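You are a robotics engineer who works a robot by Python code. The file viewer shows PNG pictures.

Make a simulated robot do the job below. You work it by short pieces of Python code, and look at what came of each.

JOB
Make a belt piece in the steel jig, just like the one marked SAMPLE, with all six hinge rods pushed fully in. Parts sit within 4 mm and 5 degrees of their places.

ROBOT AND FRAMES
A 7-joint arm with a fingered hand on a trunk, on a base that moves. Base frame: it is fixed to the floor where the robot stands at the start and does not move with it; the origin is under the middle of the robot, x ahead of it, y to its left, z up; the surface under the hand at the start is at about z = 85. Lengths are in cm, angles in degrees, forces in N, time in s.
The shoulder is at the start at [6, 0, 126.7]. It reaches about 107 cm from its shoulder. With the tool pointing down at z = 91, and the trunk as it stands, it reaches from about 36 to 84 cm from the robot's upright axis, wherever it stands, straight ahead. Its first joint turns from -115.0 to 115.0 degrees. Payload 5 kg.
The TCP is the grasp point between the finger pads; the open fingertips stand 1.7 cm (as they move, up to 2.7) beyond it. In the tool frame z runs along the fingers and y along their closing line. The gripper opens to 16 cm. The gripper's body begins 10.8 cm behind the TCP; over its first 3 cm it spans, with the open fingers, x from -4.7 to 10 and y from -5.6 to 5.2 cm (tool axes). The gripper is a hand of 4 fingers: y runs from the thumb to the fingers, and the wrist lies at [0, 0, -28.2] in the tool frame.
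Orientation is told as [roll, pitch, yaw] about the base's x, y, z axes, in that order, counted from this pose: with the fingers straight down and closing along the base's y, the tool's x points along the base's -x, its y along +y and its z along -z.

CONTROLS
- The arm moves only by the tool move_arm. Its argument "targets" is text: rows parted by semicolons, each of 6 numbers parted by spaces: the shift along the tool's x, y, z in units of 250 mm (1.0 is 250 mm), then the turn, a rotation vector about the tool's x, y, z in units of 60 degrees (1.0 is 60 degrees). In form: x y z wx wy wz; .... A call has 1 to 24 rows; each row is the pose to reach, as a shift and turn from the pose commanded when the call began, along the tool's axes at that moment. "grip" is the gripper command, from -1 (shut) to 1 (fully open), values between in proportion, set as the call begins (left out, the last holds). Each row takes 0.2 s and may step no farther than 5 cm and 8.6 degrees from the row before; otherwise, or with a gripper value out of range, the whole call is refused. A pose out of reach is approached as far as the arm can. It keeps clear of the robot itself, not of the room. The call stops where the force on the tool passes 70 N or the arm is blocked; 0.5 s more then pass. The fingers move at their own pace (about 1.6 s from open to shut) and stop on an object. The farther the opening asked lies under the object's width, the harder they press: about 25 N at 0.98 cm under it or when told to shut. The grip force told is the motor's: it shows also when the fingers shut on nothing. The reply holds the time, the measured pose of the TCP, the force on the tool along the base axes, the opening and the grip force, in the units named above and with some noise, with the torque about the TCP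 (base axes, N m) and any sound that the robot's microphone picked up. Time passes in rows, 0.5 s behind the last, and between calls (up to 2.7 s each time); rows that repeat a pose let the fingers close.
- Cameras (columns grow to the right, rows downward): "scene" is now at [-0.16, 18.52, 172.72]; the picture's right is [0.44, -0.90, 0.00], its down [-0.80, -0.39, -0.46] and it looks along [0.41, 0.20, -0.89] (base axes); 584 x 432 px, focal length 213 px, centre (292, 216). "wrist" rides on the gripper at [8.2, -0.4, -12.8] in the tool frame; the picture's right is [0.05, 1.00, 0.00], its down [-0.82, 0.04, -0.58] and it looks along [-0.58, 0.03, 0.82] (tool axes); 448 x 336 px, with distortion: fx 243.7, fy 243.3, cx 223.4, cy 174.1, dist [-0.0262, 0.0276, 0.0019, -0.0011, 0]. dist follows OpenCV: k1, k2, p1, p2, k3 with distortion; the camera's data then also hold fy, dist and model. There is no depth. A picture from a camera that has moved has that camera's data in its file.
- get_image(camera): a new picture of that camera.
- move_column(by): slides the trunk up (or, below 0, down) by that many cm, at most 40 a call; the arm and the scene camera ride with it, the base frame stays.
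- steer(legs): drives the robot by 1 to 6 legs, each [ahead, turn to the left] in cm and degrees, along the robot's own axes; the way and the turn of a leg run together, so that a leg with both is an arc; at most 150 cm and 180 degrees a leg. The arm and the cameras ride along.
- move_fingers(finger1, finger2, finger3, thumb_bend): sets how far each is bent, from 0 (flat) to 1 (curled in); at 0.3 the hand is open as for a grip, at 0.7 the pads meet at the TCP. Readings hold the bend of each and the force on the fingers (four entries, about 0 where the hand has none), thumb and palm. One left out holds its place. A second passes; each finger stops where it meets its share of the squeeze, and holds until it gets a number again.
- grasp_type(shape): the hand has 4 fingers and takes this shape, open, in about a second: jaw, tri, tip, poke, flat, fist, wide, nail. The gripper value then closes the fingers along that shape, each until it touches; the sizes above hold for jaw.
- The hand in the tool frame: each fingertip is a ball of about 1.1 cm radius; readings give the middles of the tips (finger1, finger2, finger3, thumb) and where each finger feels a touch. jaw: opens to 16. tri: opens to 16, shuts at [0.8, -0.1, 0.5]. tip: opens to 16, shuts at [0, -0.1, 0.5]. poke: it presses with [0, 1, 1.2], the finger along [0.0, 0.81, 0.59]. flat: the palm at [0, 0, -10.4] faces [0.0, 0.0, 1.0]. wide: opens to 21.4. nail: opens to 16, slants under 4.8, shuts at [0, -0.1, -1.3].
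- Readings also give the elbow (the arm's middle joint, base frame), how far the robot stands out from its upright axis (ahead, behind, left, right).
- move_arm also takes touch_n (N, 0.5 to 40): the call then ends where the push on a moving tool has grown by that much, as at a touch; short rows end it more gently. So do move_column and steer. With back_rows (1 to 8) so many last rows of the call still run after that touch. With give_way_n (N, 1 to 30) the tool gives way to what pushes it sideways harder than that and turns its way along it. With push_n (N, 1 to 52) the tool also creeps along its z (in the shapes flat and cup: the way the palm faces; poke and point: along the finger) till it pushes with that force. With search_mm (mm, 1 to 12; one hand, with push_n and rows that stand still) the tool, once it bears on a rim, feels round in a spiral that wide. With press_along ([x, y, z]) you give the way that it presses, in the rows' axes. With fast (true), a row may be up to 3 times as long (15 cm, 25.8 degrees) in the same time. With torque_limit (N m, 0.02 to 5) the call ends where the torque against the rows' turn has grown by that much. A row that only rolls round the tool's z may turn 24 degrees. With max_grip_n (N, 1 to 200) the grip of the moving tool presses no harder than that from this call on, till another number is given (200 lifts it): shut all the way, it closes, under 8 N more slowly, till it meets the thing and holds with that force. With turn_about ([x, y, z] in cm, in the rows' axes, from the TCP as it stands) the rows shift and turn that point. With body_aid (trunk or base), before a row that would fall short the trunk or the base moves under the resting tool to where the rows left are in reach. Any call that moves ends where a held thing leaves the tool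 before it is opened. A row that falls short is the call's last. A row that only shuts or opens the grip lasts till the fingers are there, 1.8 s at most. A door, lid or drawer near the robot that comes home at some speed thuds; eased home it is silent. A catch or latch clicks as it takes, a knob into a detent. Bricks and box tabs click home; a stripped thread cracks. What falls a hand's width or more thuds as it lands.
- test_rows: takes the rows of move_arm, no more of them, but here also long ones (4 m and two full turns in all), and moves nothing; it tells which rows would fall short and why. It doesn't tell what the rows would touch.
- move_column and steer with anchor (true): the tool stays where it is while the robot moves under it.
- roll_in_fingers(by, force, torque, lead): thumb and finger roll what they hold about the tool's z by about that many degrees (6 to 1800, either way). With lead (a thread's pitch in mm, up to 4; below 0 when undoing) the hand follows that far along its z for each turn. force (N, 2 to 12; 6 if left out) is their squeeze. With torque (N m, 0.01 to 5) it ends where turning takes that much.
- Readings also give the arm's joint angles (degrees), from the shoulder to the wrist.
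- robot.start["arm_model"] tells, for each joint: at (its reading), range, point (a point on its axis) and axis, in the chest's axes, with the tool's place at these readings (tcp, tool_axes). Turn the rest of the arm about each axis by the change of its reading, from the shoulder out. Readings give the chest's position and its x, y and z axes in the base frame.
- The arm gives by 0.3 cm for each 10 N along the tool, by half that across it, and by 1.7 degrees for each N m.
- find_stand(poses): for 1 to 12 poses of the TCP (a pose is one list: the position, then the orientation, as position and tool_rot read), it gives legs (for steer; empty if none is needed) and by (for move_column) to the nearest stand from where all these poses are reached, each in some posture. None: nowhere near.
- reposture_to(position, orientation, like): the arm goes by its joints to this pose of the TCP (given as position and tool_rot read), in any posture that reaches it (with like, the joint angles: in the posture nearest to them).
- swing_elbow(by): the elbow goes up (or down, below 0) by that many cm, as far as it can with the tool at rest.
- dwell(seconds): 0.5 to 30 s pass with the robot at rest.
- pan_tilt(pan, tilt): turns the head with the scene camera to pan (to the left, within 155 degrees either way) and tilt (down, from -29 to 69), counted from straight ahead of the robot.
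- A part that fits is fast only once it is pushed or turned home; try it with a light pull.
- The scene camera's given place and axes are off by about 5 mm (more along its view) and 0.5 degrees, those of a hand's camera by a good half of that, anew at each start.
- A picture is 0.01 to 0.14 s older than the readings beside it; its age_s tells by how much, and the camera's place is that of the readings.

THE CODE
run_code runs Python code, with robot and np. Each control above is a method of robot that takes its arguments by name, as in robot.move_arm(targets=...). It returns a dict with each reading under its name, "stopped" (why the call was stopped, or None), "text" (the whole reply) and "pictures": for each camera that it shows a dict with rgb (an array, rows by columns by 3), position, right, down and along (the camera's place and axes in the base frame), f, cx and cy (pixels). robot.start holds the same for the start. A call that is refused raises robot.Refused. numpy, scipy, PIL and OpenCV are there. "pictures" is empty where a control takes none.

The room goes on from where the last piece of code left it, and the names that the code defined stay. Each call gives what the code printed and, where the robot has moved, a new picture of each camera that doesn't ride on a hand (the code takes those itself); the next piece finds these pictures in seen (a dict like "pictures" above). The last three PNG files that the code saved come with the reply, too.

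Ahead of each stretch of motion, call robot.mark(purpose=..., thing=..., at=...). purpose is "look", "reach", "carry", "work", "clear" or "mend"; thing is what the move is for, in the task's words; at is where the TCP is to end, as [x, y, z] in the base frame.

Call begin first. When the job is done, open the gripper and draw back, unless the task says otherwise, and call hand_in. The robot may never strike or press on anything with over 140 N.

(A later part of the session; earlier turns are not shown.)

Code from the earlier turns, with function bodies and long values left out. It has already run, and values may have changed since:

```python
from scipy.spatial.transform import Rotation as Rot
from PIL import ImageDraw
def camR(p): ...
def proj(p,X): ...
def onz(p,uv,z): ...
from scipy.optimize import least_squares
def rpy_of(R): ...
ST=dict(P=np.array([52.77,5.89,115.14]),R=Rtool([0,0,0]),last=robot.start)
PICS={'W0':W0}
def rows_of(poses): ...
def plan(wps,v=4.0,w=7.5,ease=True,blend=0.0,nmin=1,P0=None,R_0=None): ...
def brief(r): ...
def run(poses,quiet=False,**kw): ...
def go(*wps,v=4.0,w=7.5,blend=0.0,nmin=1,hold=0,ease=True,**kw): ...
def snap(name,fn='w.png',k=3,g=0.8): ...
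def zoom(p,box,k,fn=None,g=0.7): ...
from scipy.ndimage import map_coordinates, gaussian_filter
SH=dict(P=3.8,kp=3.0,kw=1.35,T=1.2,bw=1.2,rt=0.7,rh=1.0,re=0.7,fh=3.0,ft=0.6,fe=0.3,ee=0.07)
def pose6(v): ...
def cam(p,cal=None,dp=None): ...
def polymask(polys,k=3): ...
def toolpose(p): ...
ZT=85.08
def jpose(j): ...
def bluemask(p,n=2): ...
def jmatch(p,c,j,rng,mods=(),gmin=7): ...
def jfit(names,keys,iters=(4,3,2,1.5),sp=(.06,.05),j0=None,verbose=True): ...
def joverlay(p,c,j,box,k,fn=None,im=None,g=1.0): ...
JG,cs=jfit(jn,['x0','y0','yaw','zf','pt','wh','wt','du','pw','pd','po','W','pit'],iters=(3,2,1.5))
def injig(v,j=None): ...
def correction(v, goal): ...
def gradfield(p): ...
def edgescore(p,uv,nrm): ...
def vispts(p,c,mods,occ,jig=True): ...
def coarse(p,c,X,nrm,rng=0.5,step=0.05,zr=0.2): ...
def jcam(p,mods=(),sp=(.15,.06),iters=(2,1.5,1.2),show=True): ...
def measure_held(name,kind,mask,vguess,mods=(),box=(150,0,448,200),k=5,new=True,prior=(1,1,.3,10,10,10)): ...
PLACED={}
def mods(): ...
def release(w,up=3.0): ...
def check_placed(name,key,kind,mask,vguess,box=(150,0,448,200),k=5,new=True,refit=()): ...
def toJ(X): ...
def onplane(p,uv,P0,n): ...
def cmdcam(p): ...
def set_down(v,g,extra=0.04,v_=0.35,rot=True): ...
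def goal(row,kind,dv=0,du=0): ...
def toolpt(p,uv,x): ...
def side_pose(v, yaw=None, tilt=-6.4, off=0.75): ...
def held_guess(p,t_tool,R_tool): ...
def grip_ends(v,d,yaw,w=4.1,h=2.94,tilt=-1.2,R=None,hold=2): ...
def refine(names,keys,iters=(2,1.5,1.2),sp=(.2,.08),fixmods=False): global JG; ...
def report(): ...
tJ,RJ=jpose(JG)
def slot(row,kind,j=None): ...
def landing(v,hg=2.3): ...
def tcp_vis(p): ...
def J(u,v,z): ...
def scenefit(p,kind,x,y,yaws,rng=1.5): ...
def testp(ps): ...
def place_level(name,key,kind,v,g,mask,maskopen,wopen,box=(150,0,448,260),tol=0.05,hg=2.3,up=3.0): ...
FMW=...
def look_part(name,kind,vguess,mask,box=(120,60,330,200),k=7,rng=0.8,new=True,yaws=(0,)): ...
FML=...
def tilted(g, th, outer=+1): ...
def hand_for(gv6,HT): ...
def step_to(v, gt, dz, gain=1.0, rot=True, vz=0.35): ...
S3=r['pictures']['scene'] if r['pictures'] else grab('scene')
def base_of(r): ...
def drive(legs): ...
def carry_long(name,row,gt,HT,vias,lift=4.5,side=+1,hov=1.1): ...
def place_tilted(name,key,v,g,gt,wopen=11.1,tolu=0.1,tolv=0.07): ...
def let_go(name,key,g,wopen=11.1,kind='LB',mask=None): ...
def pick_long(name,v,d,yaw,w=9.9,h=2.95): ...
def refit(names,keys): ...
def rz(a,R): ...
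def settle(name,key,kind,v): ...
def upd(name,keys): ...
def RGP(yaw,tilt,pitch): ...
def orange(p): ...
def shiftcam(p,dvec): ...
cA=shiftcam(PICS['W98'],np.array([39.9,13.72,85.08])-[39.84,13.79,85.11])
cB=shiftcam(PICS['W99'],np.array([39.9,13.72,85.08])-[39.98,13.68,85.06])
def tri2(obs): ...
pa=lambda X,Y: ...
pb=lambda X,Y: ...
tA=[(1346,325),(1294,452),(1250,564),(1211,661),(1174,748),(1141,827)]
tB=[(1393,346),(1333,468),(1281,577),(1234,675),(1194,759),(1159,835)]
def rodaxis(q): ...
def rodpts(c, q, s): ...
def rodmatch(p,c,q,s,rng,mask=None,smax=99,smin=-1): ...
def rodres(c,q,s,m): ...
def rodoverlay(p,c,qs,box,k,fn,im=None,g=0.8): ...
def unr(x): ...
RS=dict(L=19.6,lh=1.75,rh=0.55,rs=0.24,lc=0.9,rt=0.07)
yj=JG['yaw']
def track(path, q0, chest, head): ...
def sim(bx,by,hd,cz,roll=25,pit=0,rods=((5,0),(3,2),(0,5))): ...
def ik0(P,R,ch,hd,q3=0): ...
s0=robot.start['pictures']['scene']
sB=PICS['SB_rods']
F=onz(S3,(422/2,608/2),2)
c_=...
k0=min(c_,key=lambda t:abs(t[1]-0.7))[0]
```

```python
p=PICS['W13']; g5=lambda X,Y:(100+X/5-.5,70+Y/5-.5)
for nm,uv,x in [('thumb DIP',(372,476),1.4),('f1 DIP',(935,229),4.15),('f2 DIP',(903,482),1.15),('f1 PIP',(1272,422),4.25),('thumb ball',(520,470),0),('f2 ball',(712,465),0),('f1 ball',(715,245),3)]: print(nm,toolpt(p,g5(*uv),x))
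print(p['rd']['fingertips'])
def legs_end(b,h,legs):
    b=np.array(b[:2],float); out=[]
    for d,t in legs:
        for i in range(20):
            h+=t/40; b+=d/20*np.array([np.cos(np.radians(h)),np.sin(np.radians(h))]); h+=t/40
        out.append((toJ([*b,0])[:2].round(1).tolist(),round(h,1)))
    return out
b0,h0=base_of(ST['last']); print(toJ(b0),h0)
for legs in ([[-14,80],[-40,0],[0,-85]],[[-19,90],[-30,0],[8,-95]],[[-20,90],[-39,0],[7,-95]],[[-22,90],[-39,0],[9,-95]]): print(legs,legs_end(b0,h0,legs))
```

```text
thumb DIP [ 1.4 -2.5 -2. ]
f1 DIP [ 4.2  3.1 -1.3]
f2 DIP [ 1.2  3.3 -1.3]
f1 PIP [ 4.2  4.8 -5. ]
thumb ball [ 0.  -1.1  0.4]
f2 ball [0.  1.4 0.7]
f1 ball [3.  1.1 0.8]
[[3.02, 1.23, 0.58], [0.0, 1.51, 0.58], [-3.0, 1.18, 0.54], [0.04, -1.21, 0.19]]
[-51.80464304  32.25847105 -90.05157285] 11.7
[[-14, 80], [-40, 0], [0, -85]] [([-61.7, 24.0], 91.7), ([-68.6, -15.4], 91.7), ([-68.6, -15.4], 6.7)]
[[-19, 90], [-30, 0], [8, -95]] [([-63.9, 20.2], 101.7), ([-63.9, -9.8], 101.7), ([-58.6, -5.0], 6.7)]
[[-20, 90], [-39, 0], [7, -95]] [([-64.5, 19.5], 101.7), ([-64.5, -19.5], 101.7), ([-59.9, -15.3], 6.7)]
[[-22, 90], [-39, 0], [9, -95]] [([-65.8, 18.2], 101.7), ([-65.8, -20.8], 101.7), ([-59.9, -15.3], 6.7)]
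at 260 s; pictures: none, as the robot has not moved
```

```python
P0=ST['P'].copy(); P1=P0+RJ@np.array([1.5,0,6.0])
robot.mark(purpose='clear',thing='long white module in row 2',at=P1.round(1).tolist())
r=run([(P0+[0,0,0.3],ST['R'])]+plan([(P0+[0,0,2.6],None),(P1,RGP(yj+5,-10,-5))],v=2.0,w=4,blend=0.4))
robot.mark(purpose='reach',thing='hinge rods',at=J(-27,-44,12).round(1).tolist())
r=drive([[-12,90],[-40,0],[0,-95]]); print(toJ(base_of(r)[0]),toJ(ST['P']))
p=snap('R0','w.png')
```

```text
t=261.8 pos [29.08, 29.94, 102.07] rot [9.8, 5.3, 17.5] F [-0.2, 0.5, 0.2] w 11.19 gf 0.0 ff [0.0, 0.0, 0.0, 0.0, 0.1, 0.0] q [58.0, 35.1, 16.2, 123.3, -22.5, 39.9, -138.6] chest [-10.02, 48.07, 134.5] 
  > joints allow a turn about the tool's z of: [360.0, -60.0]
t=272.2 pos [28.23, -23.3, 102.17] rot [9.9, 5.3, 10.2] F [-0.3, -0.6, 0.2] w 11.19 gf 0.0 ff [0.0, 0.0, 0.0, 0.1, 0.1, 0.0] q [58.0, 35.0, 16.2, 123.3, -22.5, 39.9, -138.6] chest [-8.29, -0.33, 134.52] 
[-8.16, -0.3, 4.6] [ 28.38 -23.01 101.75] [10.   4.9 10.5]
[-59.7311522  -15.60807001 -90.05157285] [-28.54582842 -45.24582537  11.69790036]
at 272 s; pictures: scene, w.png
```

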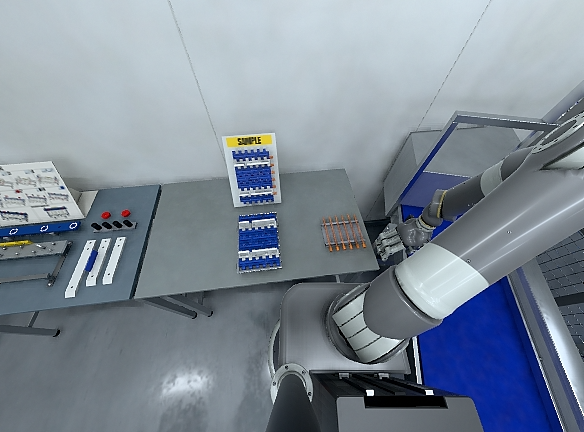

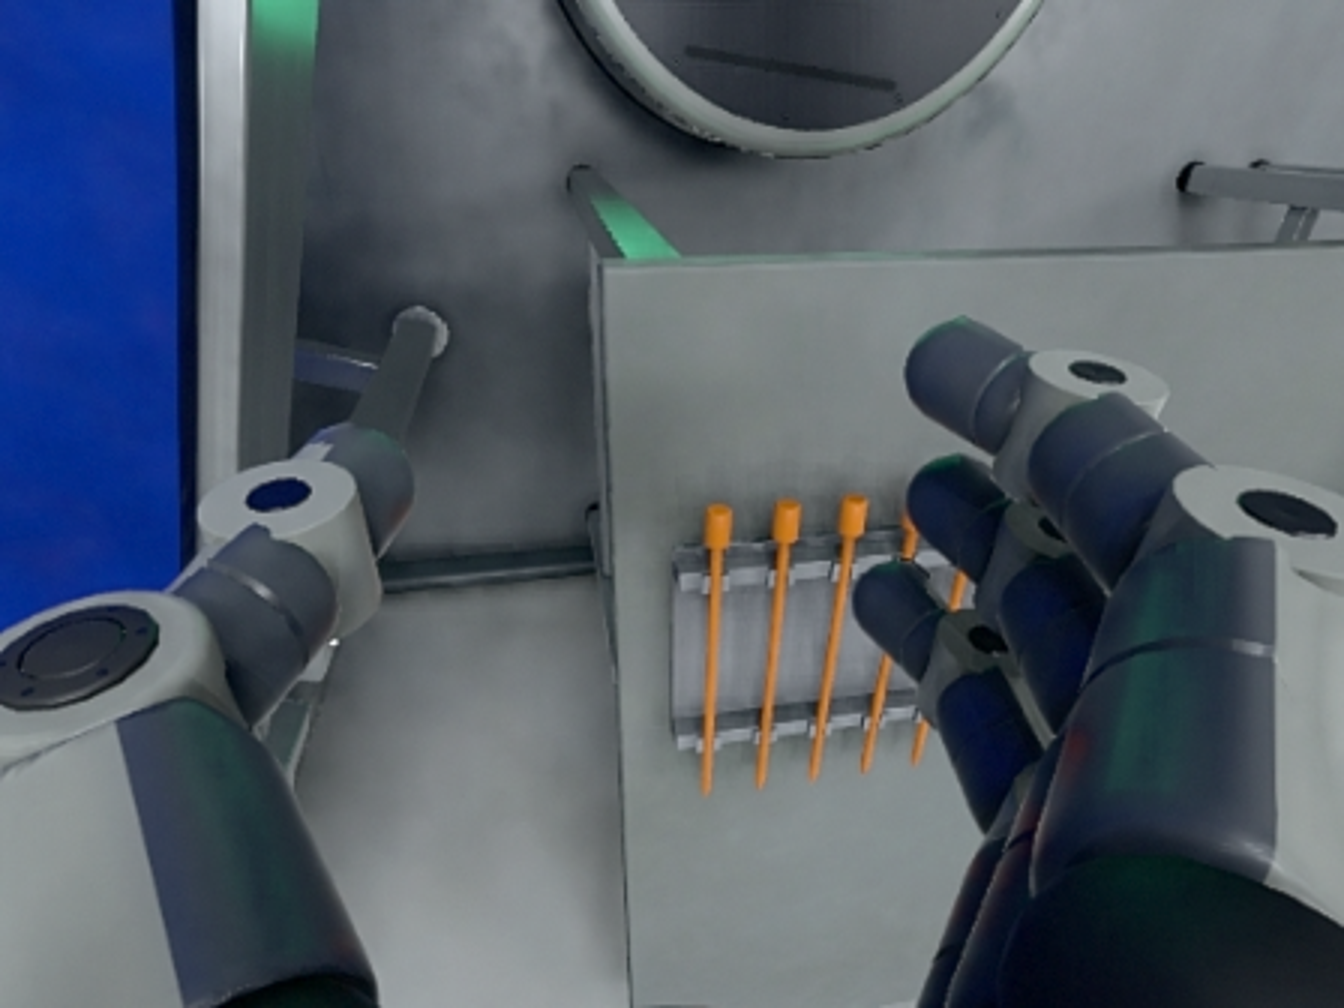

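```python
p=PICS['R0']; p['mask']=FML|FMW; cR=cam(p)
tR=[None,None,None,(812,781),(759,790),(707,796)]
for i in (3,4,5):
    X=tri2([(cA,pa(*tA[i])),(cB,pb(*tB[i])),(cR,(tR[i][0]/3-.5,tR[i][1]/3-.5))]); print('tip',i,toJ(X).round(2),(proj(cR,X)-np.array(tR[i])/3+.5).round(1),(proj(cB,X)-pb(*tB[i])).round(1))
zoom(p,(205,155,335,275),9,'a.png',g=0.9)
```

```text
tip 3 [ -0.13 -33.75  -2.82] [-0.   0.9] [-0.3 -0.5]
tip 4 [ -0.08 -37.1   -2.83] [-0.   0.6] [-0.2 -0.3]
tip 5 [ -0.11 -40.32  -2.81] [-0.  1.] [-0.4 -0.5]
at 272 s; pictures: a.png
```

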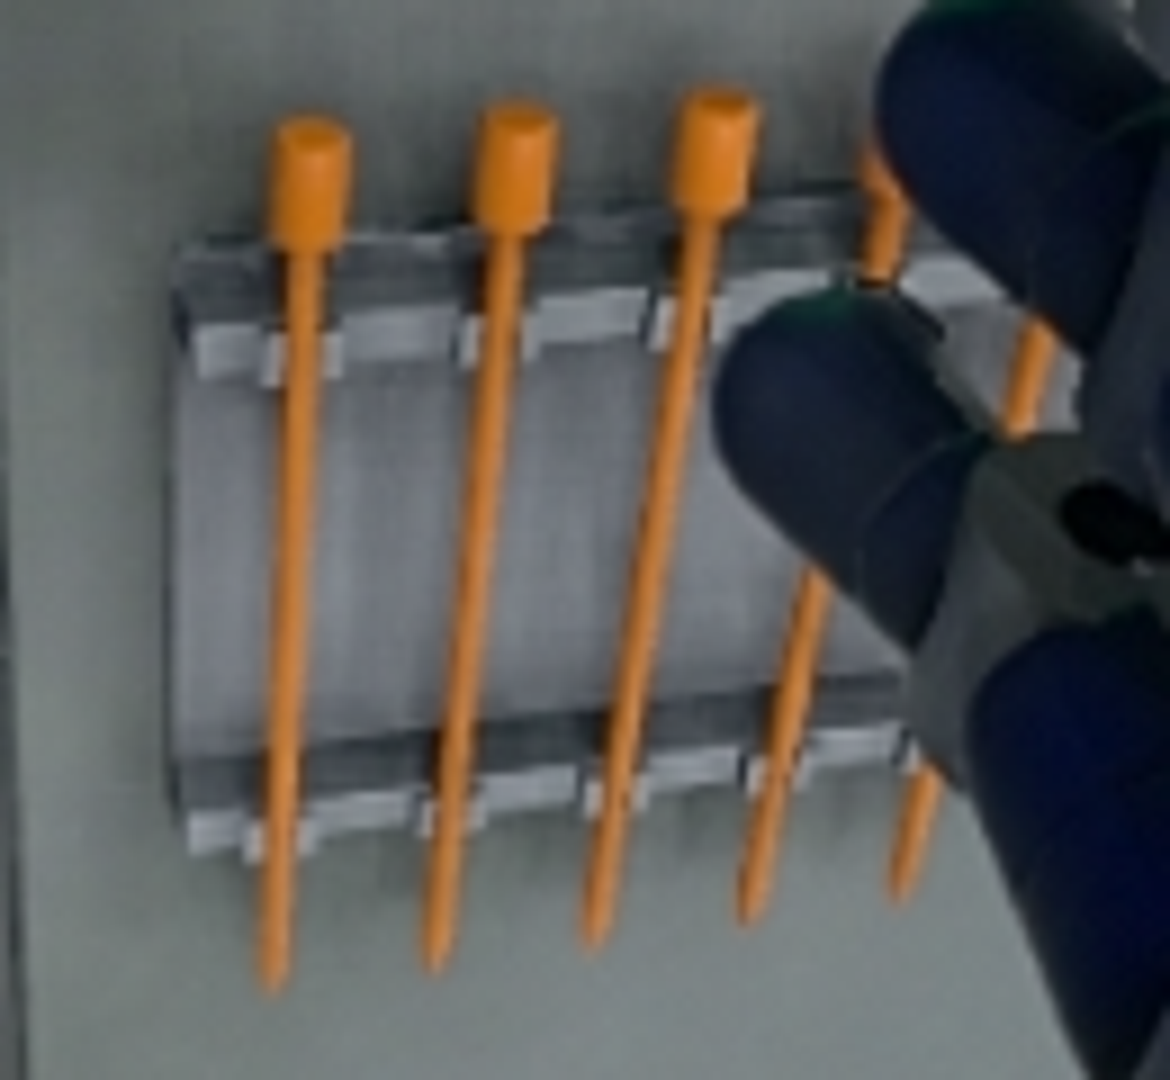

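```python
ZR=JG['zf']-2.8
RODS=[np.r_[J(-19.7,-23.95-3.305*i,-2.8),JG['yaw']+0.35,0] for i in range(6)]
def fitrod(p,c,q0,free=(0,1,2,3),prior=(1,1,0.15,5,5),iters=(4,3,2,1.5,1.2),mask=None,smax=99,smin=-1):
    q=np.array(q0,float); qi=q.copy(); free=list(free); pr=np.array(prior,float)[free]
    for rng in iters:
        m=rodmatch(p,c,q,RS,rng,mask,smax,smin)
        def f(x):
            u=q.copy(); u[free]=x; r=rodres(c,u,RS,m)/0.4
            return np.r_[np.sign(r)*np.sqrt(np.log1p(r*r)),(x-qi[free])/pr]
        s=least_squares(f,q[free],max_nfev=15); q[free]=s.x
    res=rodres(c,q,RS,m); S=rodpts(c,q,RS)[2][m[0]]
    return q,dict(n=len(res),med=round(float(np.median(np.abs(res))),2),inl=round(float(np.mean(np.abs(res)<0.6)),2),back=int(np.sum(S==0)),tip=int(np.sum(S>RS['L']-0.7)),sd=np.sqrt(np.diag(np.linalg.inv(s.jac.T@s.jac))).round(3).tolist())
def rodcoarse(p,c,q0,rl=0.9,ra=0.8):
    og=gaussian_filter(np.clip(orange(p),0,110),0.8); B,a=rodaxis(q0); n=np.cross([0,0,1.],a); n/=np.linalg.norm(n); best=None
    ss=np.linspace(0.2,RS['L']-0.3,60)
    for dy in np.arange(-2,2.1,0.5):
        for l in np.arange(-rl,rl+.01,0.08):
            X=B+np.outer(ss,a)+np.outer(l+(ss-8)*np.radians(dy),n); uv=proj(c,X); sc=map_coordinates(og,[uv[:,1],uv[:,0]],order=1).sum()
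            if best is None or sc>best[0]: best=(sc,l,dy)
    q=np.array(q0,float); q[:3]+=n*(best[1]-8*np.radians(best[2])); q[3]+=best[2]
    B,a=rodaxis(q); P,N,S=rodpts(c,q,RS); k=(S<RS['lh']+.01)|(S>RS['L']-0.8); best=None
    for da in np.arange(-ra,ra+.01,0.06):
        ui=proj(c,P[k]+a*da-0.12*N[k]); uo=proj(c,P[k]+a*da+0.12*N[k]); sc=(map_coordinates(og,[ui[:,1],ui[:,0]],order=1)-map_coordinates(og,[uo[:,1],uo[:,0]],order=1)).sum()
        if best is None or sc>best[0]: best=(sc,da)
    q[:3]+=a*best[1]; return q
SG=6.6; ZG=0.65; PIT_=-10; ROLLP=15
def pickpose(q):
    B,a=rodaxis(q); R=RGP(q[3],-ROLLP,PIT_); return B+a*SG-R@np.array([0,0,ZG]),R
def rodtool(p,q,P=None,R=None):
    if P is None: P,R=toolpose(p)
    B,a=rodaxis(q); Bt=R.T@(B-P); at=R.T@a; s=(np.array([0,0,0.5])-Bt)@at
    return s,Bt+at*s,at
Pg,Rg=pickpose(RODS[5]); Ph=Pg-Rg[:,2]*2.8
robot.mark(purpose='reach',thing='first hinge rod',at=Pg.round(1).tolist())
r=robot.move_fingers(finger1=0.5,finger2=0.675,finger3=0.5,thumb_bend=0.675); ST['last']=r; print(r['fingertips'])
ps=plan([(Pg-Rg[:,2]*6-RJ[:,0]*1.5,Rg),(Ph,Rg)],v=3.2,w=6,blend=0.6); tx=robot.test_rows(targets=rows_of(ps))['text']; print(tx.split('\n')[0])
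if tx.startswith('every'):
    r=run(ps); p=snap('R1',None); c=cam(p)
    q,info=fitrod(p,c,rodcoarse(p,c,RODS[5])); print(toJ(q[:3]).round(2),q[3:].round(2),info,rodtool(p,q))
    rodoverlay(p,c,[q],(0,0,448,336),3,'a.png')
```

```text
[[3.03, 5.11, 0.62], [-0.01, 4.47, 0.72], [-3.08, 5.17, 0.7], [-0.01, -3.71, 0.61]]
every row is in reach
t=275.4 pos [42.99, -16.39, 90.73] rot [15.1, 10.2, 14.3] F [0.2, 0.7, -0.4] w 6.13 gf 0.0 ff [0.0, 0.0, 0.0, 0.0, 0.1, 0.0] q [40.0, 60.9, 16.1, 93.9, -26.3, 52.1, -131.8] chest [-8.3, -0.33, 134.52] 
  > joints allow a turn about the tool's z of: [360.0, -60.0]
[-19.97 -40.42  -2.67] [11.92  0.  ] {'n': 100, 'med': 0.13, 'inl': 1.0, 'back': 7, 'tip': 5, 'sd': [0.009, 0.015, 0.046, 0.039]} (np.float64(6.928875129116947), array([-0.59117009,  0.28798648,  3.70965928]), array([-0.98334939,  0.0057515 , -0.18163395]))
at 275 s; pictures: scene, a.png
```

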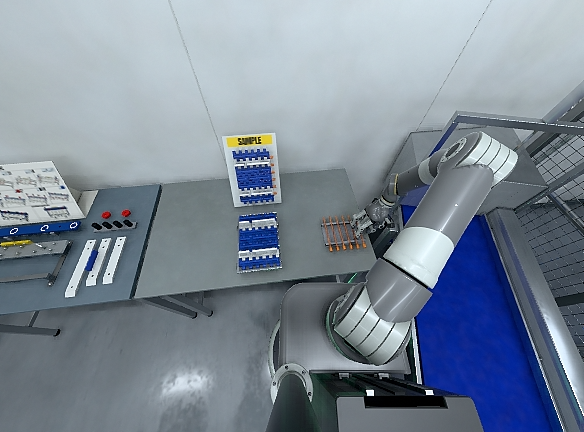

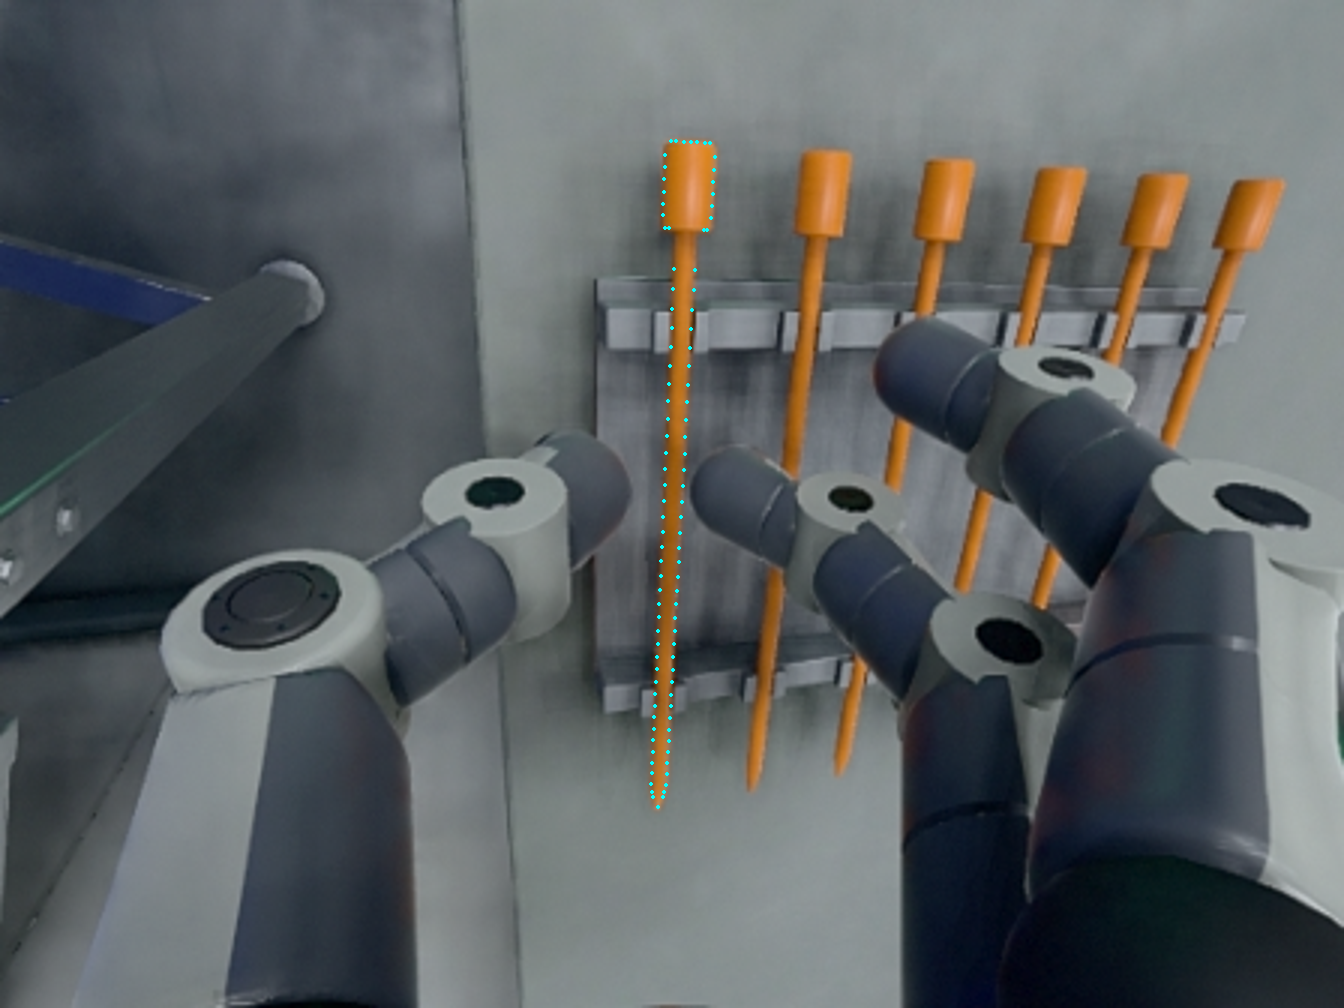

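```python
print(r['fingertips'])
Pg,Rg=pickpose(q); tg=ST['P']+Pg-toolpose(p)[0]
r=go((tg-Rg[:,2]*1.5,Rg),(tg,Rg),v=0.7,w=4); print(r['fingertips'])
p=snap('R2',None); c=cam(p)
q,info=fitrod(p,c,rodcoarse(p,c,q,0.4,0.4),prior=(1,1,0.3,5,5)); print(toJ(q[:3]).round(2),q[3:].round(2),info,rodtool(p,q))
rodoverlay(p,c,[q],(100,20,380,320),4,'a.png')
```

```text
[[3.03, 5.11, 0.62], [0.03, 1.58, 0.61], [-3.08, 5.17, 0.7], [0.01, -1.86, 0.38]]
t=276.9 pos [42.64, -15.33, 87.87] rot [15.1, 10.1, 14.4] F [0.2, -0.3, 0.0] w 6.17 gf 0.0 ff [0.0, 0.0, 0.1, 0.0, 0.1, 0.0] q [39.2, 63.9, 15.7, 93.8, -26.0, 48.5, -129.8] chest [-8.3, -0.34, 134.52] 
  > joints allow a turn about the tool's z of: [360.0, -60.0]
[[3.03, 5.11, 0.62], [0.03, 1.58, 0.61], [-3.08, 5.17, 0.7], [0.01, -1.86, 0.38]]
[-19.85 -40.33  -2.69] [11.9  0. ] {'n': 100, 'med': 0.18, 'inl': 1.0, 'back': 7, 'tip': 5, 'sd': [0.008, 0.012, 0.036, 0.035]} (np.float64(6.645948636739491), array([-0.01509239, -0.02275304,  0.58221753]), array([-0.98382031,  0.00550343, -0.17907348]))
at 277 s; pictures: scene, a.png
```

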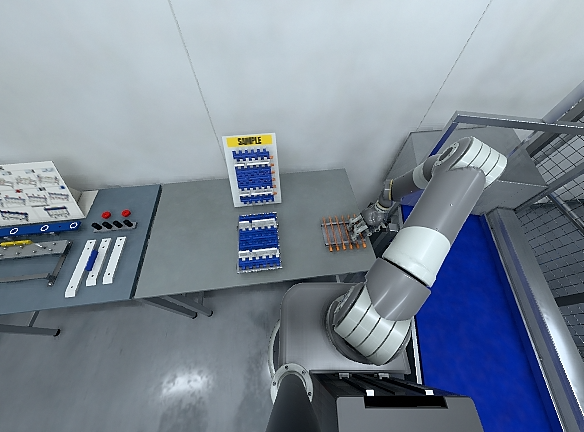

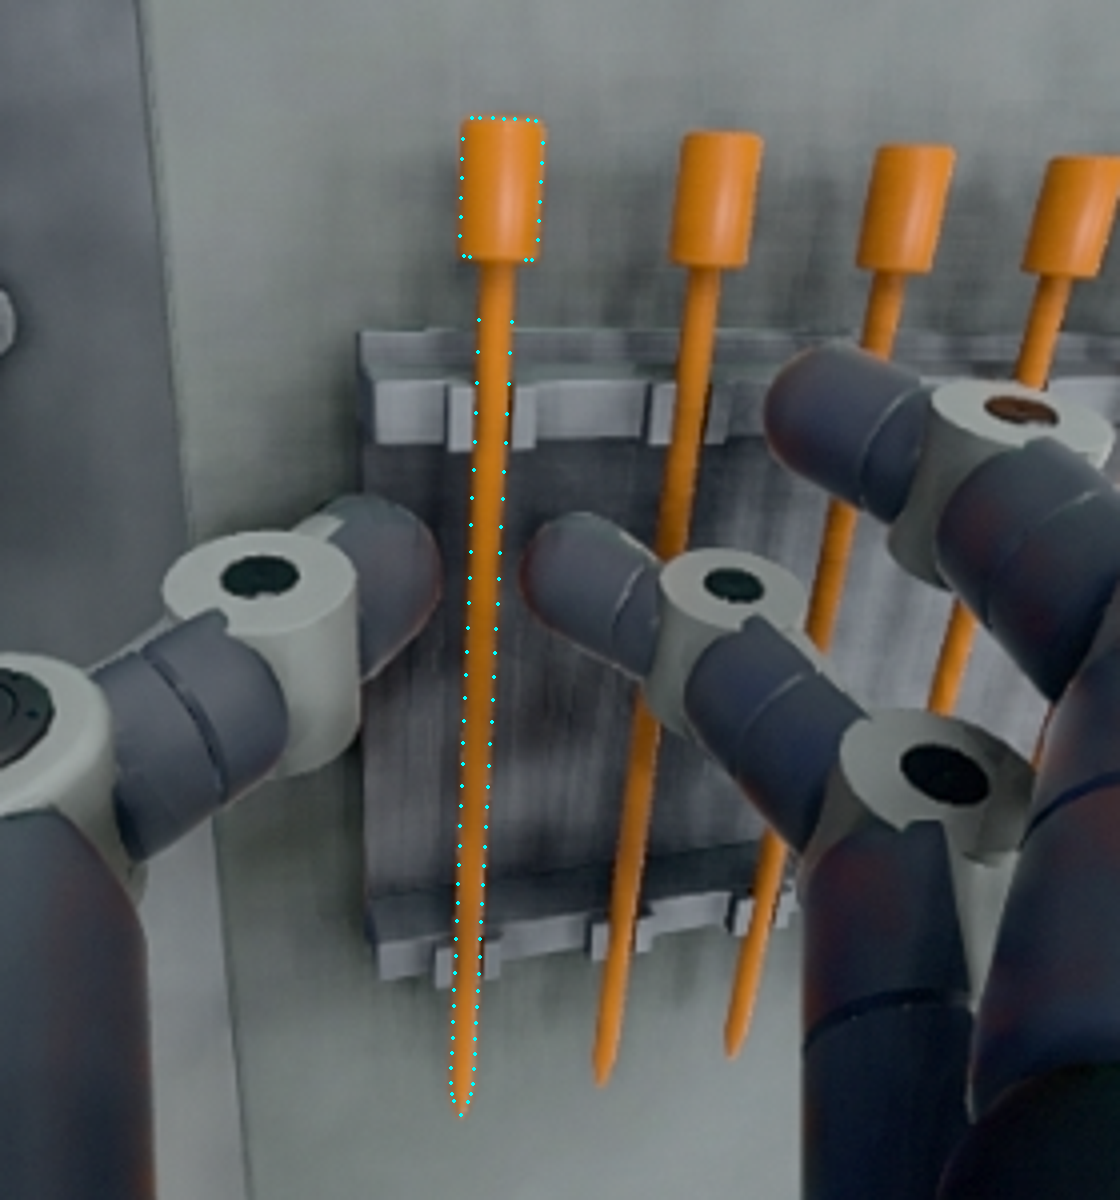

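```python
r=robot.move_fingers(finger2=0.728,thumb_bend=0.695); ST['last']=r; brief(r); print(r['fingertips'],r['bend'])
p=snap('R3',None); c=cam(p)
q3,info=fitrod(p,c,q,free=range(5),prior=(1,1,0.2,5,1)); print(toJ(q3[:3]).round(2),q3[3:].round(2),info,rodtool(p,q3))
rodoverlay(p,c,[q3],(100,20,380,320),4,'a.png')
```

```text
t=278.1 pos [42.55, -15.63, 87.91] rot [14.6, 10.1, 14.0] F [2.8, -5.3, -1.0] w 5.9 gf 7.4 ff [0.0, 5.3, 0.0, 0.0, 10.7, 0.0] q [39.0, 63.7, 15.5, 94.0, -26.1, 48.1, -129.3] chest [-8.35, -0.38, 134.54] 
  > mean force: [1.18, -2.74, -0.16]
  > touch: [-, [0.0, 0.33, 0.76], -, [-0.78, -1.9, 1.83]]
[[3.03, 5.11, 0.62], [-0.05, 1.22, 0.47], [-3.08, 5.17, 0.7], [-0.01, -1.61, 0.51]] [0.5, 0.69, 0.5, 0.69]
[-19.96 -40.48  -2.56] [11.98 -0.39] {'n': 100, 'med': 0.16, 'inl': 0.93, 'back': 7, 'tip': 5, 'sd': [0.008, 0.025, 0.088, 0.085, 0.278]} (np.float64(6.632800833664981), array([-0.00969839,  0.14129523,  0.56218871]), array([-0.98524599,  0.00762494, -0.17097427]))
at 278 s; pictures: scene, a.png
```

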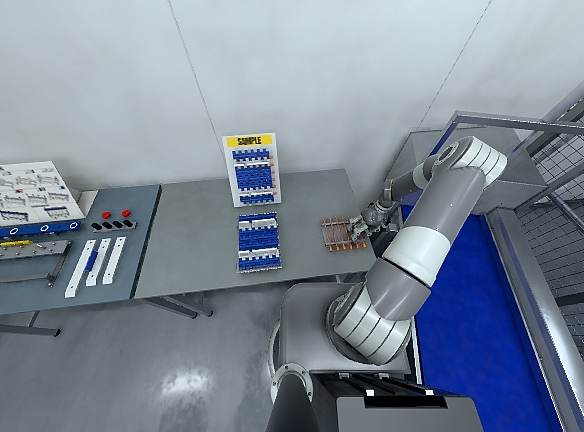

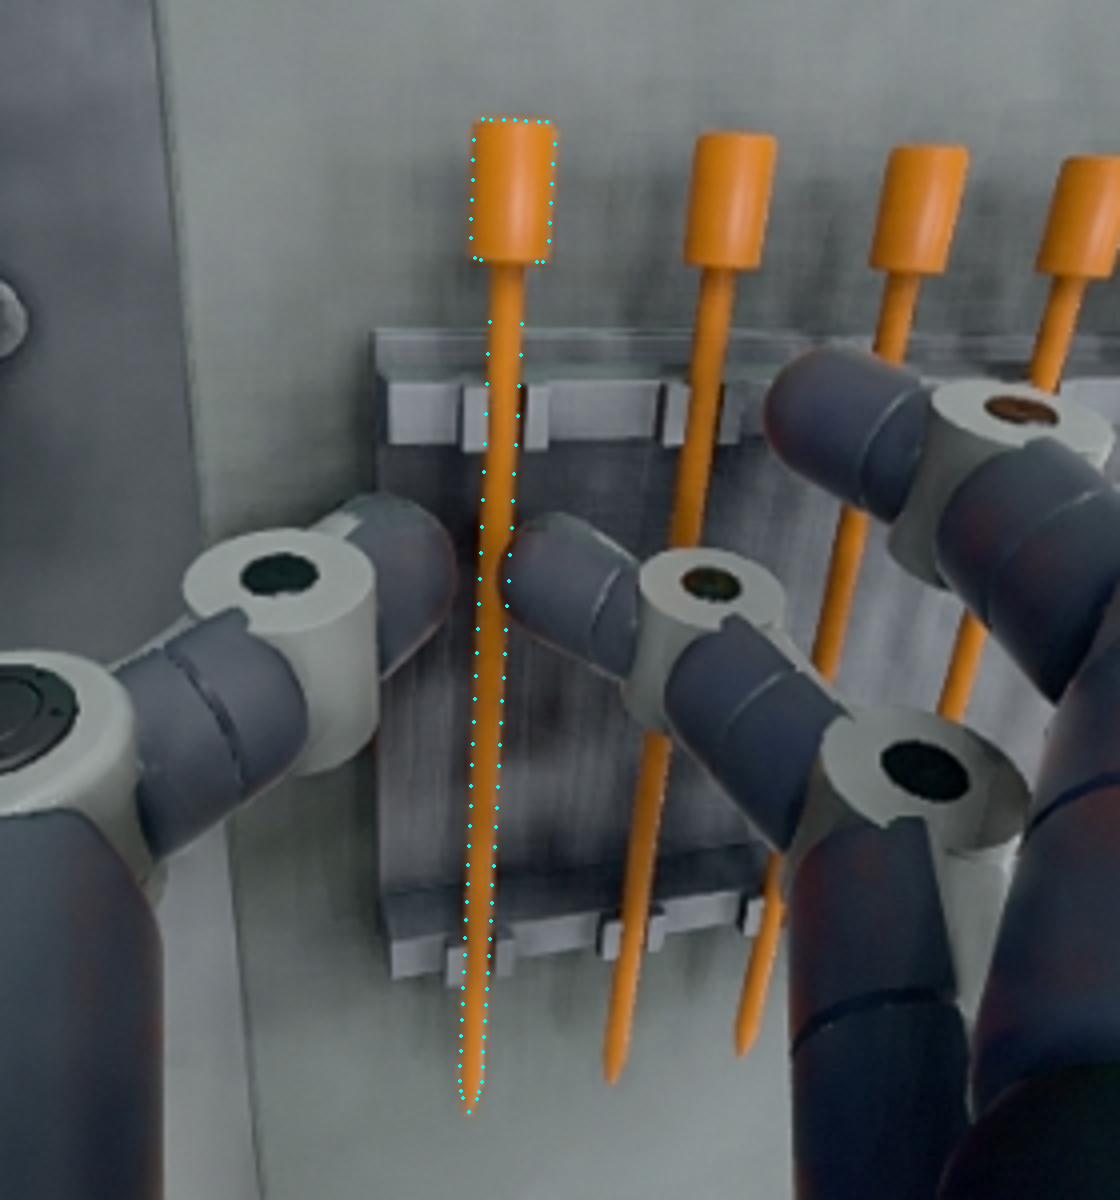

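```python
robot.mark(purpose='mend',thing='first hinge rod',at=(ST['P']-ST['R'][:,2]*0.17).round(1).tolist())
r=robot.move_fingers(finger2=0.675,thumb_bend=0.675); ST['last']=r
r=run([(ST['P']-ST['R'][:,2]*0.15,ST['R'])])
p=snap('R4',None); c=cam(p)
q,info=fitrod(p,c,q,prior=(1,1,0.3,5,5)); print(toJ(q[:3]).round(2),q[3:].round(2),info,rodtool(p,q))
s_,X_,a_=rodtool(p,q)
if X_[2]>0.68 and abs(X_[1])<0.25:
    robot.mark(purpose='reach',thing='first hinge rod',at=ST['P'].round(1).tolist())
    r=robot.move_fingers(finger2=0.728,thumb_bend=0.695); ST['last']=r; brief(r); print(r['fingertips'],r['bend'])
    p=snap('R5',None); c=cam(p)
    q3,info=fitrod(p,c,q,free=range(5),prior=(1,1,0.2,5,1)); print(toJ(q3[:3]).round(2),q3[3:].round(2),info,rodtool(p,q3))
    rodoverlay(p,c,[q3],(100,20,380,320),4,'a.png')
```

```text
t=279.8 pos [42.5, -15.48, 87.99] rot [15.2, 10.1, 14.3] F [-0.6, -0.1, 0.6] w 6.02 gf 0.1 ff [0.1, 0.0, 0.1, 0.1, 0.4, 0.0] q [39.3, 63.8, 15.7, 93.8, -26.1, 48.6, -129.9] chest [-8.43, -0.33, 134.5] 
  > touch: [-, -, -, [-0.77, -1.95, 1.92]]
  > joints allow a turn about the tool's z of: [360.0, -60.0]
[-19.87 -40.42  -2.68] [11.86  0.  ] {'n': 100, 'med': 0.15, 'inl': 0.97, 'back': 7, 'tip': 5, 'sd': [0.009, 0.012, 0.038, 0.035]} (np.float64(6.611486289005496), array([-0.03861998,  0.02302373,  0.71116344]), array([-0.98356034,  0.00558265, -0.18049344]))
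t=281.1 pos [42.58, -15.18, 88.06] rot [15.2, 10.2, 14.3] F [-0.2, 3.0, 0.0] w 5.78 gf 1.5 ff [0.0, 3.4, 0.1, 0.0, 0.9, 0.1] q [39.2, 63.6, 15.8, 94.0, -26.0, 48.7, -129.8] chest [-8.44, -0.29, 134.5] 
  > mean force: [-0.31, 1.49, 0.29]
  > touch: [-, [-0.02, 0.03, 0.71], -, [-0.03, -0.38, 0.74]]
[[3.03, 5.11, 0.62], [0.02, 0.92, 0.54], [-3.08, 5.17, 0.7], [0.0, -1.43, 0.49]] [0.5, 0.71, 0.5, 0.69]
[-19.96 -40.47  -2.66] [11.95 -0.34] {'n': 98, 'med': 0.19, 'inl': 0.93, 'back': 7, 'tip': 5, 'sd': [0.009, 0.026, 0.095, 0.088, 0.297]} (np.float64(6.629569500268496), array([-0.03266314, -0.18893085,  0.68024326]), array([-0.9849415 ,  0.00542385, -0.17280287]))
at 281 s; pictures: scene, a.png
```

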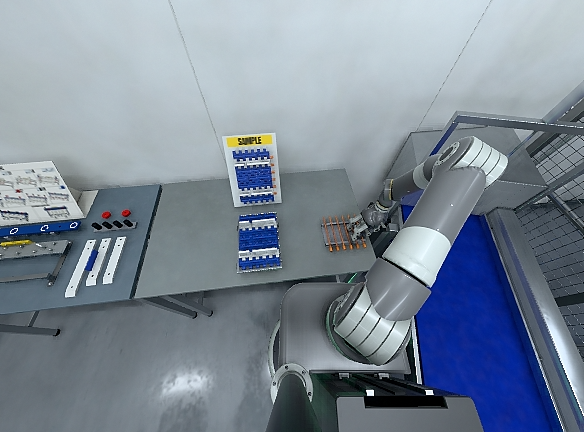

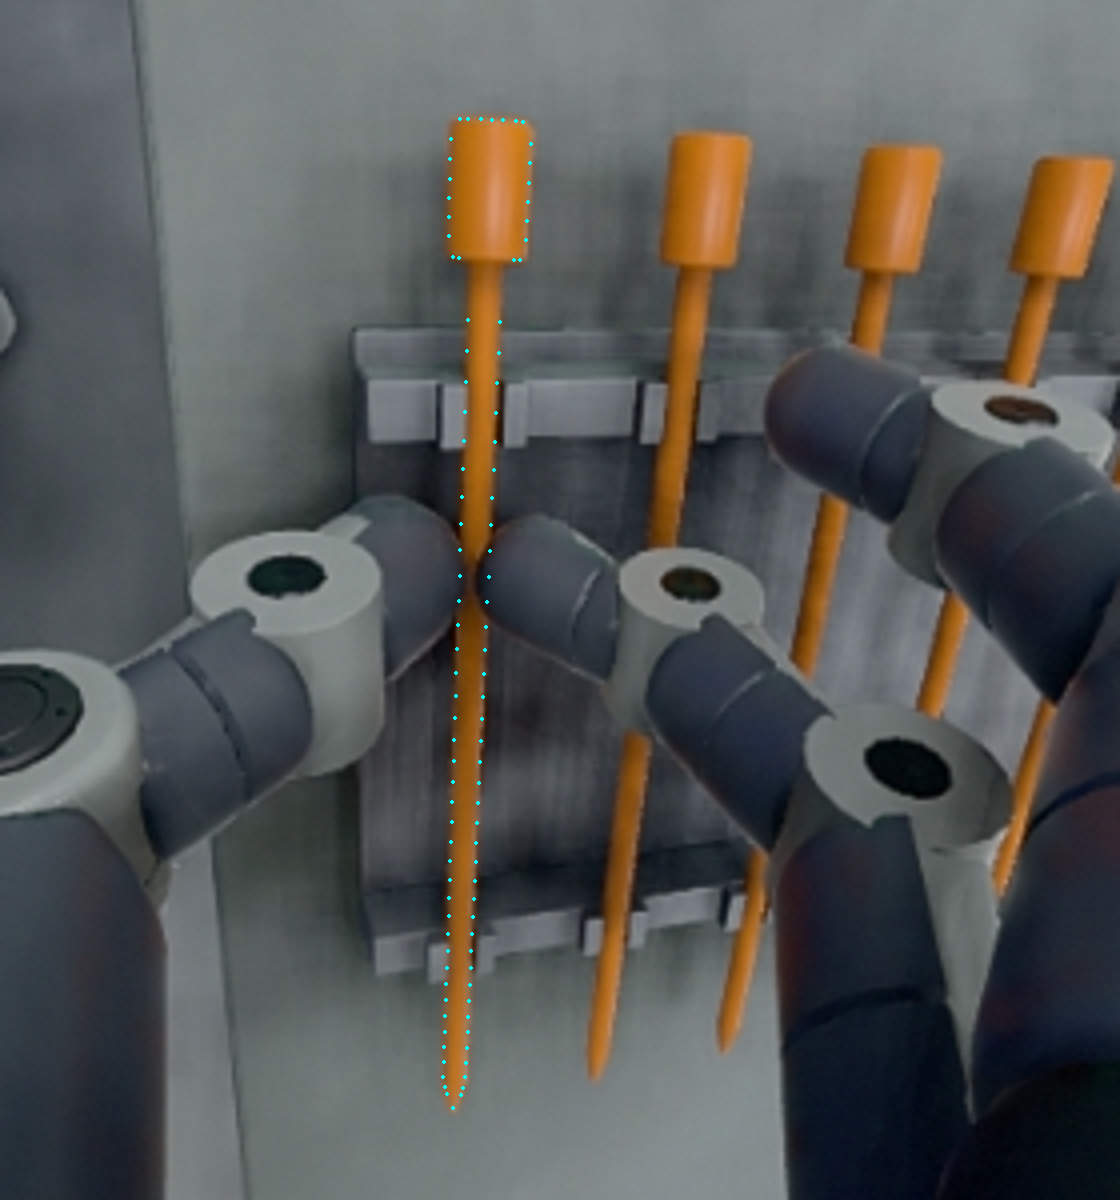

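```python
FMR=polymask([[(410,490),(465,448),(545,425),(610,425),(650,465),(655,515),(615,575),(590,630),(530,655),(430,725),(440,1008),(60,1008),(150,690),(150,605),(225,548),(350,538),(410,510)],
 [(662,470),(700,436),(770,438),(800,463),(875,463),(915,510),(965,585),(1040,583),(1050,560),(965,490),(955,450),(880,420),(865,370),(895,312),(950,308),(1012,338),(1105,338),(1146,388),(1204,445),(1295,448),(1344,490),(1344,1008),(865,1008),(865,700),(790,618),(760,575),(680,535)]])
def hole(k):
    key=(k+2,'S' if (k+2)%2 else 'L'); kind,w=PLACED[key]; t,R=pose6(w); L=3 if key[1]=='S' else 6
    return toJ(t+R@np.array([-SH['P']/2,-L+0.045,SH['T']/2]))
def holeline(k):
    out=[]
    for row,sg in ((k+2,-1),(k+1,1)):
        for n in 'SL':
            t,R=pose6(PLACED[(row,n)][1]); L=3 if n=='S' else 6
            for i in range(L*2//3): out.append(toJ(t+R@np.array([sg*SH['P']/2,sg*(L-0.75-3*i),0.68]))[:2])
    out=np.array(out); return out[np.argsort(out[:,1])]
for k in range(6): print(k,hole(k).round(2),holeline(k)[:,0].round(2))
def inspose(k,RT,roll,tipv,dz=0):
    s_,X_,a_=RT; R=RGP(JG['yaw']+90,-roll,PIT_)
    ax=R@a_; rv=np.cross(ax,RJ[:,1]); R=Rot.from_rotvec(rv).as_matrix()@R
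    u=holeline(k)[:5,0].mean(); tip=J(u,tipv,0.68+dz)
    return tip-RJ[:,1]*(RS['L']-s_)-R@X_,R
RT=rodtool(PICS['R5'],q3); k=5
Pi,Ri=inspose(k,RT,3,-0.55); P0=ST['P'].copy(); print(toJ(Pi),rpy_of(Ri))
ps=[(P0+[0,0,0.25],ST['R']),(P0+[0,0,0.9],ST['R'])]
ps+=plan([(P0+[0,0,4.0],ST['R']),(Pi+RJ@np.array([-1.5,-4.5,1.6]),rz(-10,Ri)),(Pi+RJ@np.array([0,-1.5,0.2]),Ri),(Pi,Ri)],v=2.6,w=6.5,blend=0.7,P0=ps[-1][0],R_0=ST['R'])
print(len(ps)); print(robot.test_rows(targets=rows_of(ps[:23]+[(Pi+RJ[:,1]*9,Ri)]))['text'])
```

```text
0 [-20.82   0.88   0.68] [-20.81 -20.76 -20.79 -20.74 -20.77 -20.74 -20.74 -20.74 -20.72 -20.73
 -20.7  -20.73]
1 [-17.02   0.78   0.68] [-17.02 -17.03 -17.02 -17.   -16.96 -16.98 -16.93 -16.96 -16.9  -16.94
 -16.87 -16.92]
2 [-13.23   0.83   0.68] [-13.22 -13.25 -13.21 -13.25 -13.19 -13.17 -13.18 -13.14 -13.24 -13.11
 -13.22 -13.08]
3 [-9.41  0.69  0.68] [-9.41 -9.44 -9.43 -9.43 -9.39 -9.41 -9.39 -9.4  -9.38 -9.46 -9.38 -9.43]
4 [-5.51  0.67  0.68] [-5.51 -5.65 -5.53 -5.67 -5.55 -5.62 -5.57 -5.61 -5.55 -5.61 -5.53 -5.6 ]
5 [-1.75  0.76  0.68] [-1.75 -1.75 -1.76 -1.77 -1.79 -1.78 -1.78 -1.8  -1.78 -1.77 -1.77 -1.75]
[ -1.91619215 -13.43402907   1.36459193] [  3.04597765   9.95345958 101.8981641 ]
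19
every row is in reach
fingertips at the last pose, as now bent (base frame): [[41.7, 18.0, 91.7], [45.2, 21.7, 91.1], [40.5, 23.8, 90.7], [47.6, 22.2, 91.0]]
at 281 s; pictures: scene
```

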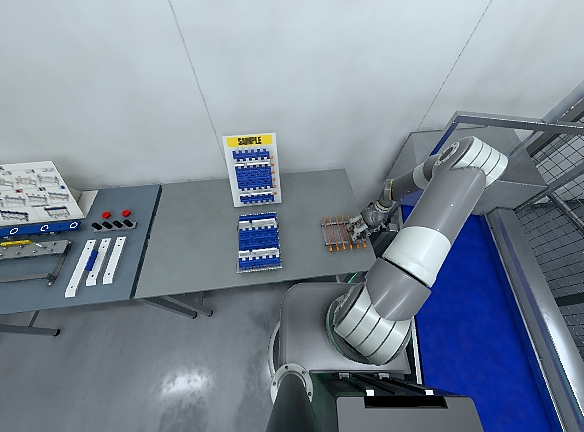

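```python
robot.mark(purpose='carry',thing='first hinge rod to the hinge between rows 6 and 7',at=Pi.round(1).tolist())
r=run(ps); print(r['fingertips'])
def held_rod(name,RT,k,new=True,box=(100,150,380,336),z=4,smax=99):
    p=snap(name,None) if new else PICS[name]; p['mask']=FMR; p['occ']=[]
    c=jcam(p,list(PLACED.values()),sp=(.25,.08)); p['c']=c
    c0=cam(p); P,R=toolpose(p); Rc=camR(c).T@camR(c0); Pv=c['position']+Rc@(P-c0['position']); Rv=Rc@R; p['tcp']=(Pv,Rv)
    s_,X_,a_=RT; a=Rv@a_; B=Pv+Rv@X_-a*s_; q0=np.r_[B,np.degrees(np.arctan2(a[1],a[0])),np.degrees(np.arcsin(a[2]))]
    q0=rodcoarse(p,c,q0,0.3,0.3)
    q,info=fitrod(p,c,q0,free=range(5),prior=(1,1,0.3,5,2),smax=smax); B,a=rodaxis(q); tip=toJ(B+a*RS['L']); hl=holeline(k); RTn=rodtool(p,q,Pv,Rv)
    print(' rod',info,'\n  tip',tip.round(2),'hole u %.2f'%hl[:3,0].mean(),'yaw %.2f pitch %.2f'%(q[3]-JG['yaw']-90,q[4]),'in tool s %.2f'%RTn[0],RTn[1].round(2),RTn[2].round(4),'tcp',toJ(Pv).round(2))
    im=rodoverlay(p,c,[q],box,z,None); im=joverlay(p,c,JG,box,z,None,im=im) or im; d=ImageDraw.Draw(im)
    for kk in range(6):
        h=hole(kk)
        for th in np.linspace(0,2*np.pi,16):
            u=proj(c,J(h[0]+.35*np.cos(th),h[1],h[2]+.35*np.sin(th))); A,Bq=(u[0]+.5-box[0])*z,(u[1]+.5-box[1])*z; d.ellipse([A-1,Bq-1,A+1,Bq+1],fill=(255,0,0))
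    im.save('a.png'); return q,RTn
qh,RTn=held_rod('R6',RT,5,box=(0,0,448,336),z=3)
zoom(PICS['R6'],(160,250,320,336),9,'b.png',g=0.7)
```

```text
t=282.3 pos [42.61, -15.45, 89.34] rot [15.2, 10.2, 14.3] F [-0.9, 0.5, -0.1] w 5.73 gf 0.0 ff [0.0, 0.0, 0.1, 0.1, 0.0, 0.0] q [39.5, 62.1, 16.1, 94.6, -26.2, 49.7, -130.1] chest [-8.41, -0.33, 134.5] STOP:stopped in row 4: the held thing left the tool; the commanded pose is now the measured one
  > joints allow a turn about the tool's z of: [360.0, -60.0]
  > stopped in row 4: the held thing left the tool; the commanded pose is now the measured one
[[3.03, 5.11, 0.62], [0.04, 0.74, 0.33], [-3.08, 5.17, 0.7], [0.0, -1.43, 0.49]]
Traceback (most recent call last):
  File "code143", line 6, in held_rod
    c=jcam(p,list(PLACED.values()),sp=(.25,.08)); p['c']=c
  File "code35", line 38, in jcam
    c=cam(p); X,nrm=vispts(p,c,mods,occ); d,sc=coarse(p,c,X,nrm); x=np.r_[-camR(p)@d,0,0,0]
                                               ~~~~~~^^^^^^^^^^^
  File "code35", line 33, in coarse
    sc=edgescore(p,proj(c,X[None]+D[:,None]),nrm[None]).mean(1)-0.015*np.sum(D**2,1)/0.1*0.3
       ~~~~~~~~~^^^^^^^^^^^^^^^^^^^^^^^^^^^^^^^^^^^^^^^
  File "code35", line 9, in edgescore
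    a=cv2.remap(gx.astype(np.float32),u,v,cv2.INTER_LINEAR); b=cv2.remap(gy.astype(np.float32),u,v,cv2.INTER_LINEAR)
cv2.error: OpenCV(4.12.0) /io/opencv/modules/imgproc/src/imgwarp.cpp:1703: error: (-215:Assertion failed) !_map1.empty() in function 'remap'
at 282 s; pictures: scene
```

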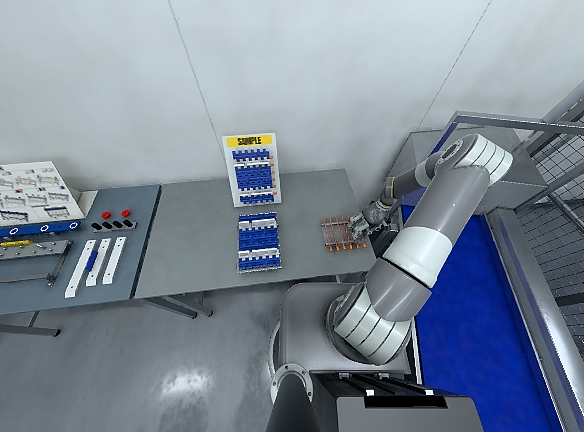

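```python
p=PICS['R6']; c=cam(p)
q,info=fitrod(p,c,rodcoarse(p,c,q,0.6,0.4),free=range(5),prior=(1,1,0.5,5,2)); print(toJ(q[:3]).round(2),q[3:].round(2),info,rodtool(p,q))
rodoverlay(p,c,[q],(100,20,380,320),4,'a.png'); print(ST['last']['text'])
```

```text
[-19.85 -40.49  -2.66] [11.95 -0.15] {'n': 93, 'med': 0.13, 'inl': 0.96, 'back': 7, 'tip': 5, 'sd': [0.009, 0.031, 0.116, 0.101, 0.362]} (np.float64(6.698996994347648), array([-0.25748526, -0.26337631,  1.94239671]), array([-0.98459693,  0.00553396, -0.17475198]))
time_s: 282.3
position: [42.61, -15.45, 89.34]
tool_rot: [15.2, 10.2, 14.3]
contact_force: [-0.9, 0.5, -0.1]
torque: [0.0, -0.01, 0.0]
gripper_width: 5.73
grip_force: 0.0
shape: fingers
bend: [0.5, 0.72, 0.5, 0.69]
finger forces: [0.0, 0.0, 0.1, 0.1, 0.0, 0.0]
fingertips: [[3.03, 5.11, 0.62], [0.04, 0.74, 0.33], [-3.08, 5.17, 0.7], [0.0, -1.43, 0.49]]
joint angles: [39.5, 62.1, 16.1, 94.6, -26.2, 49.7, -130.1]
elbow: [27.67, -19.8, 149.23]
joints allow a turn about the tool's z of: [360.0, -60.0]
trunk travel left (down, up): [-95.5, 3.5]
robot x, y, heading: [-8.16, -0.3, 4.6]
stands out: [62.4, 30.2, 34.5, 34.5]
chest position: [-8.41, -0.33, 134.5]
chest axes: [[0.997, 0.0769, -0.0002], [-0.0769, 0.997, 0.0002], [0.0002, -0.0002, 1.0]]
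head pan, tilt: [0.0, 58.1]
stopped in row 4: the held thing left the tool; the commanded pose is now the measured one
at 282 s; pictures: a.png
```

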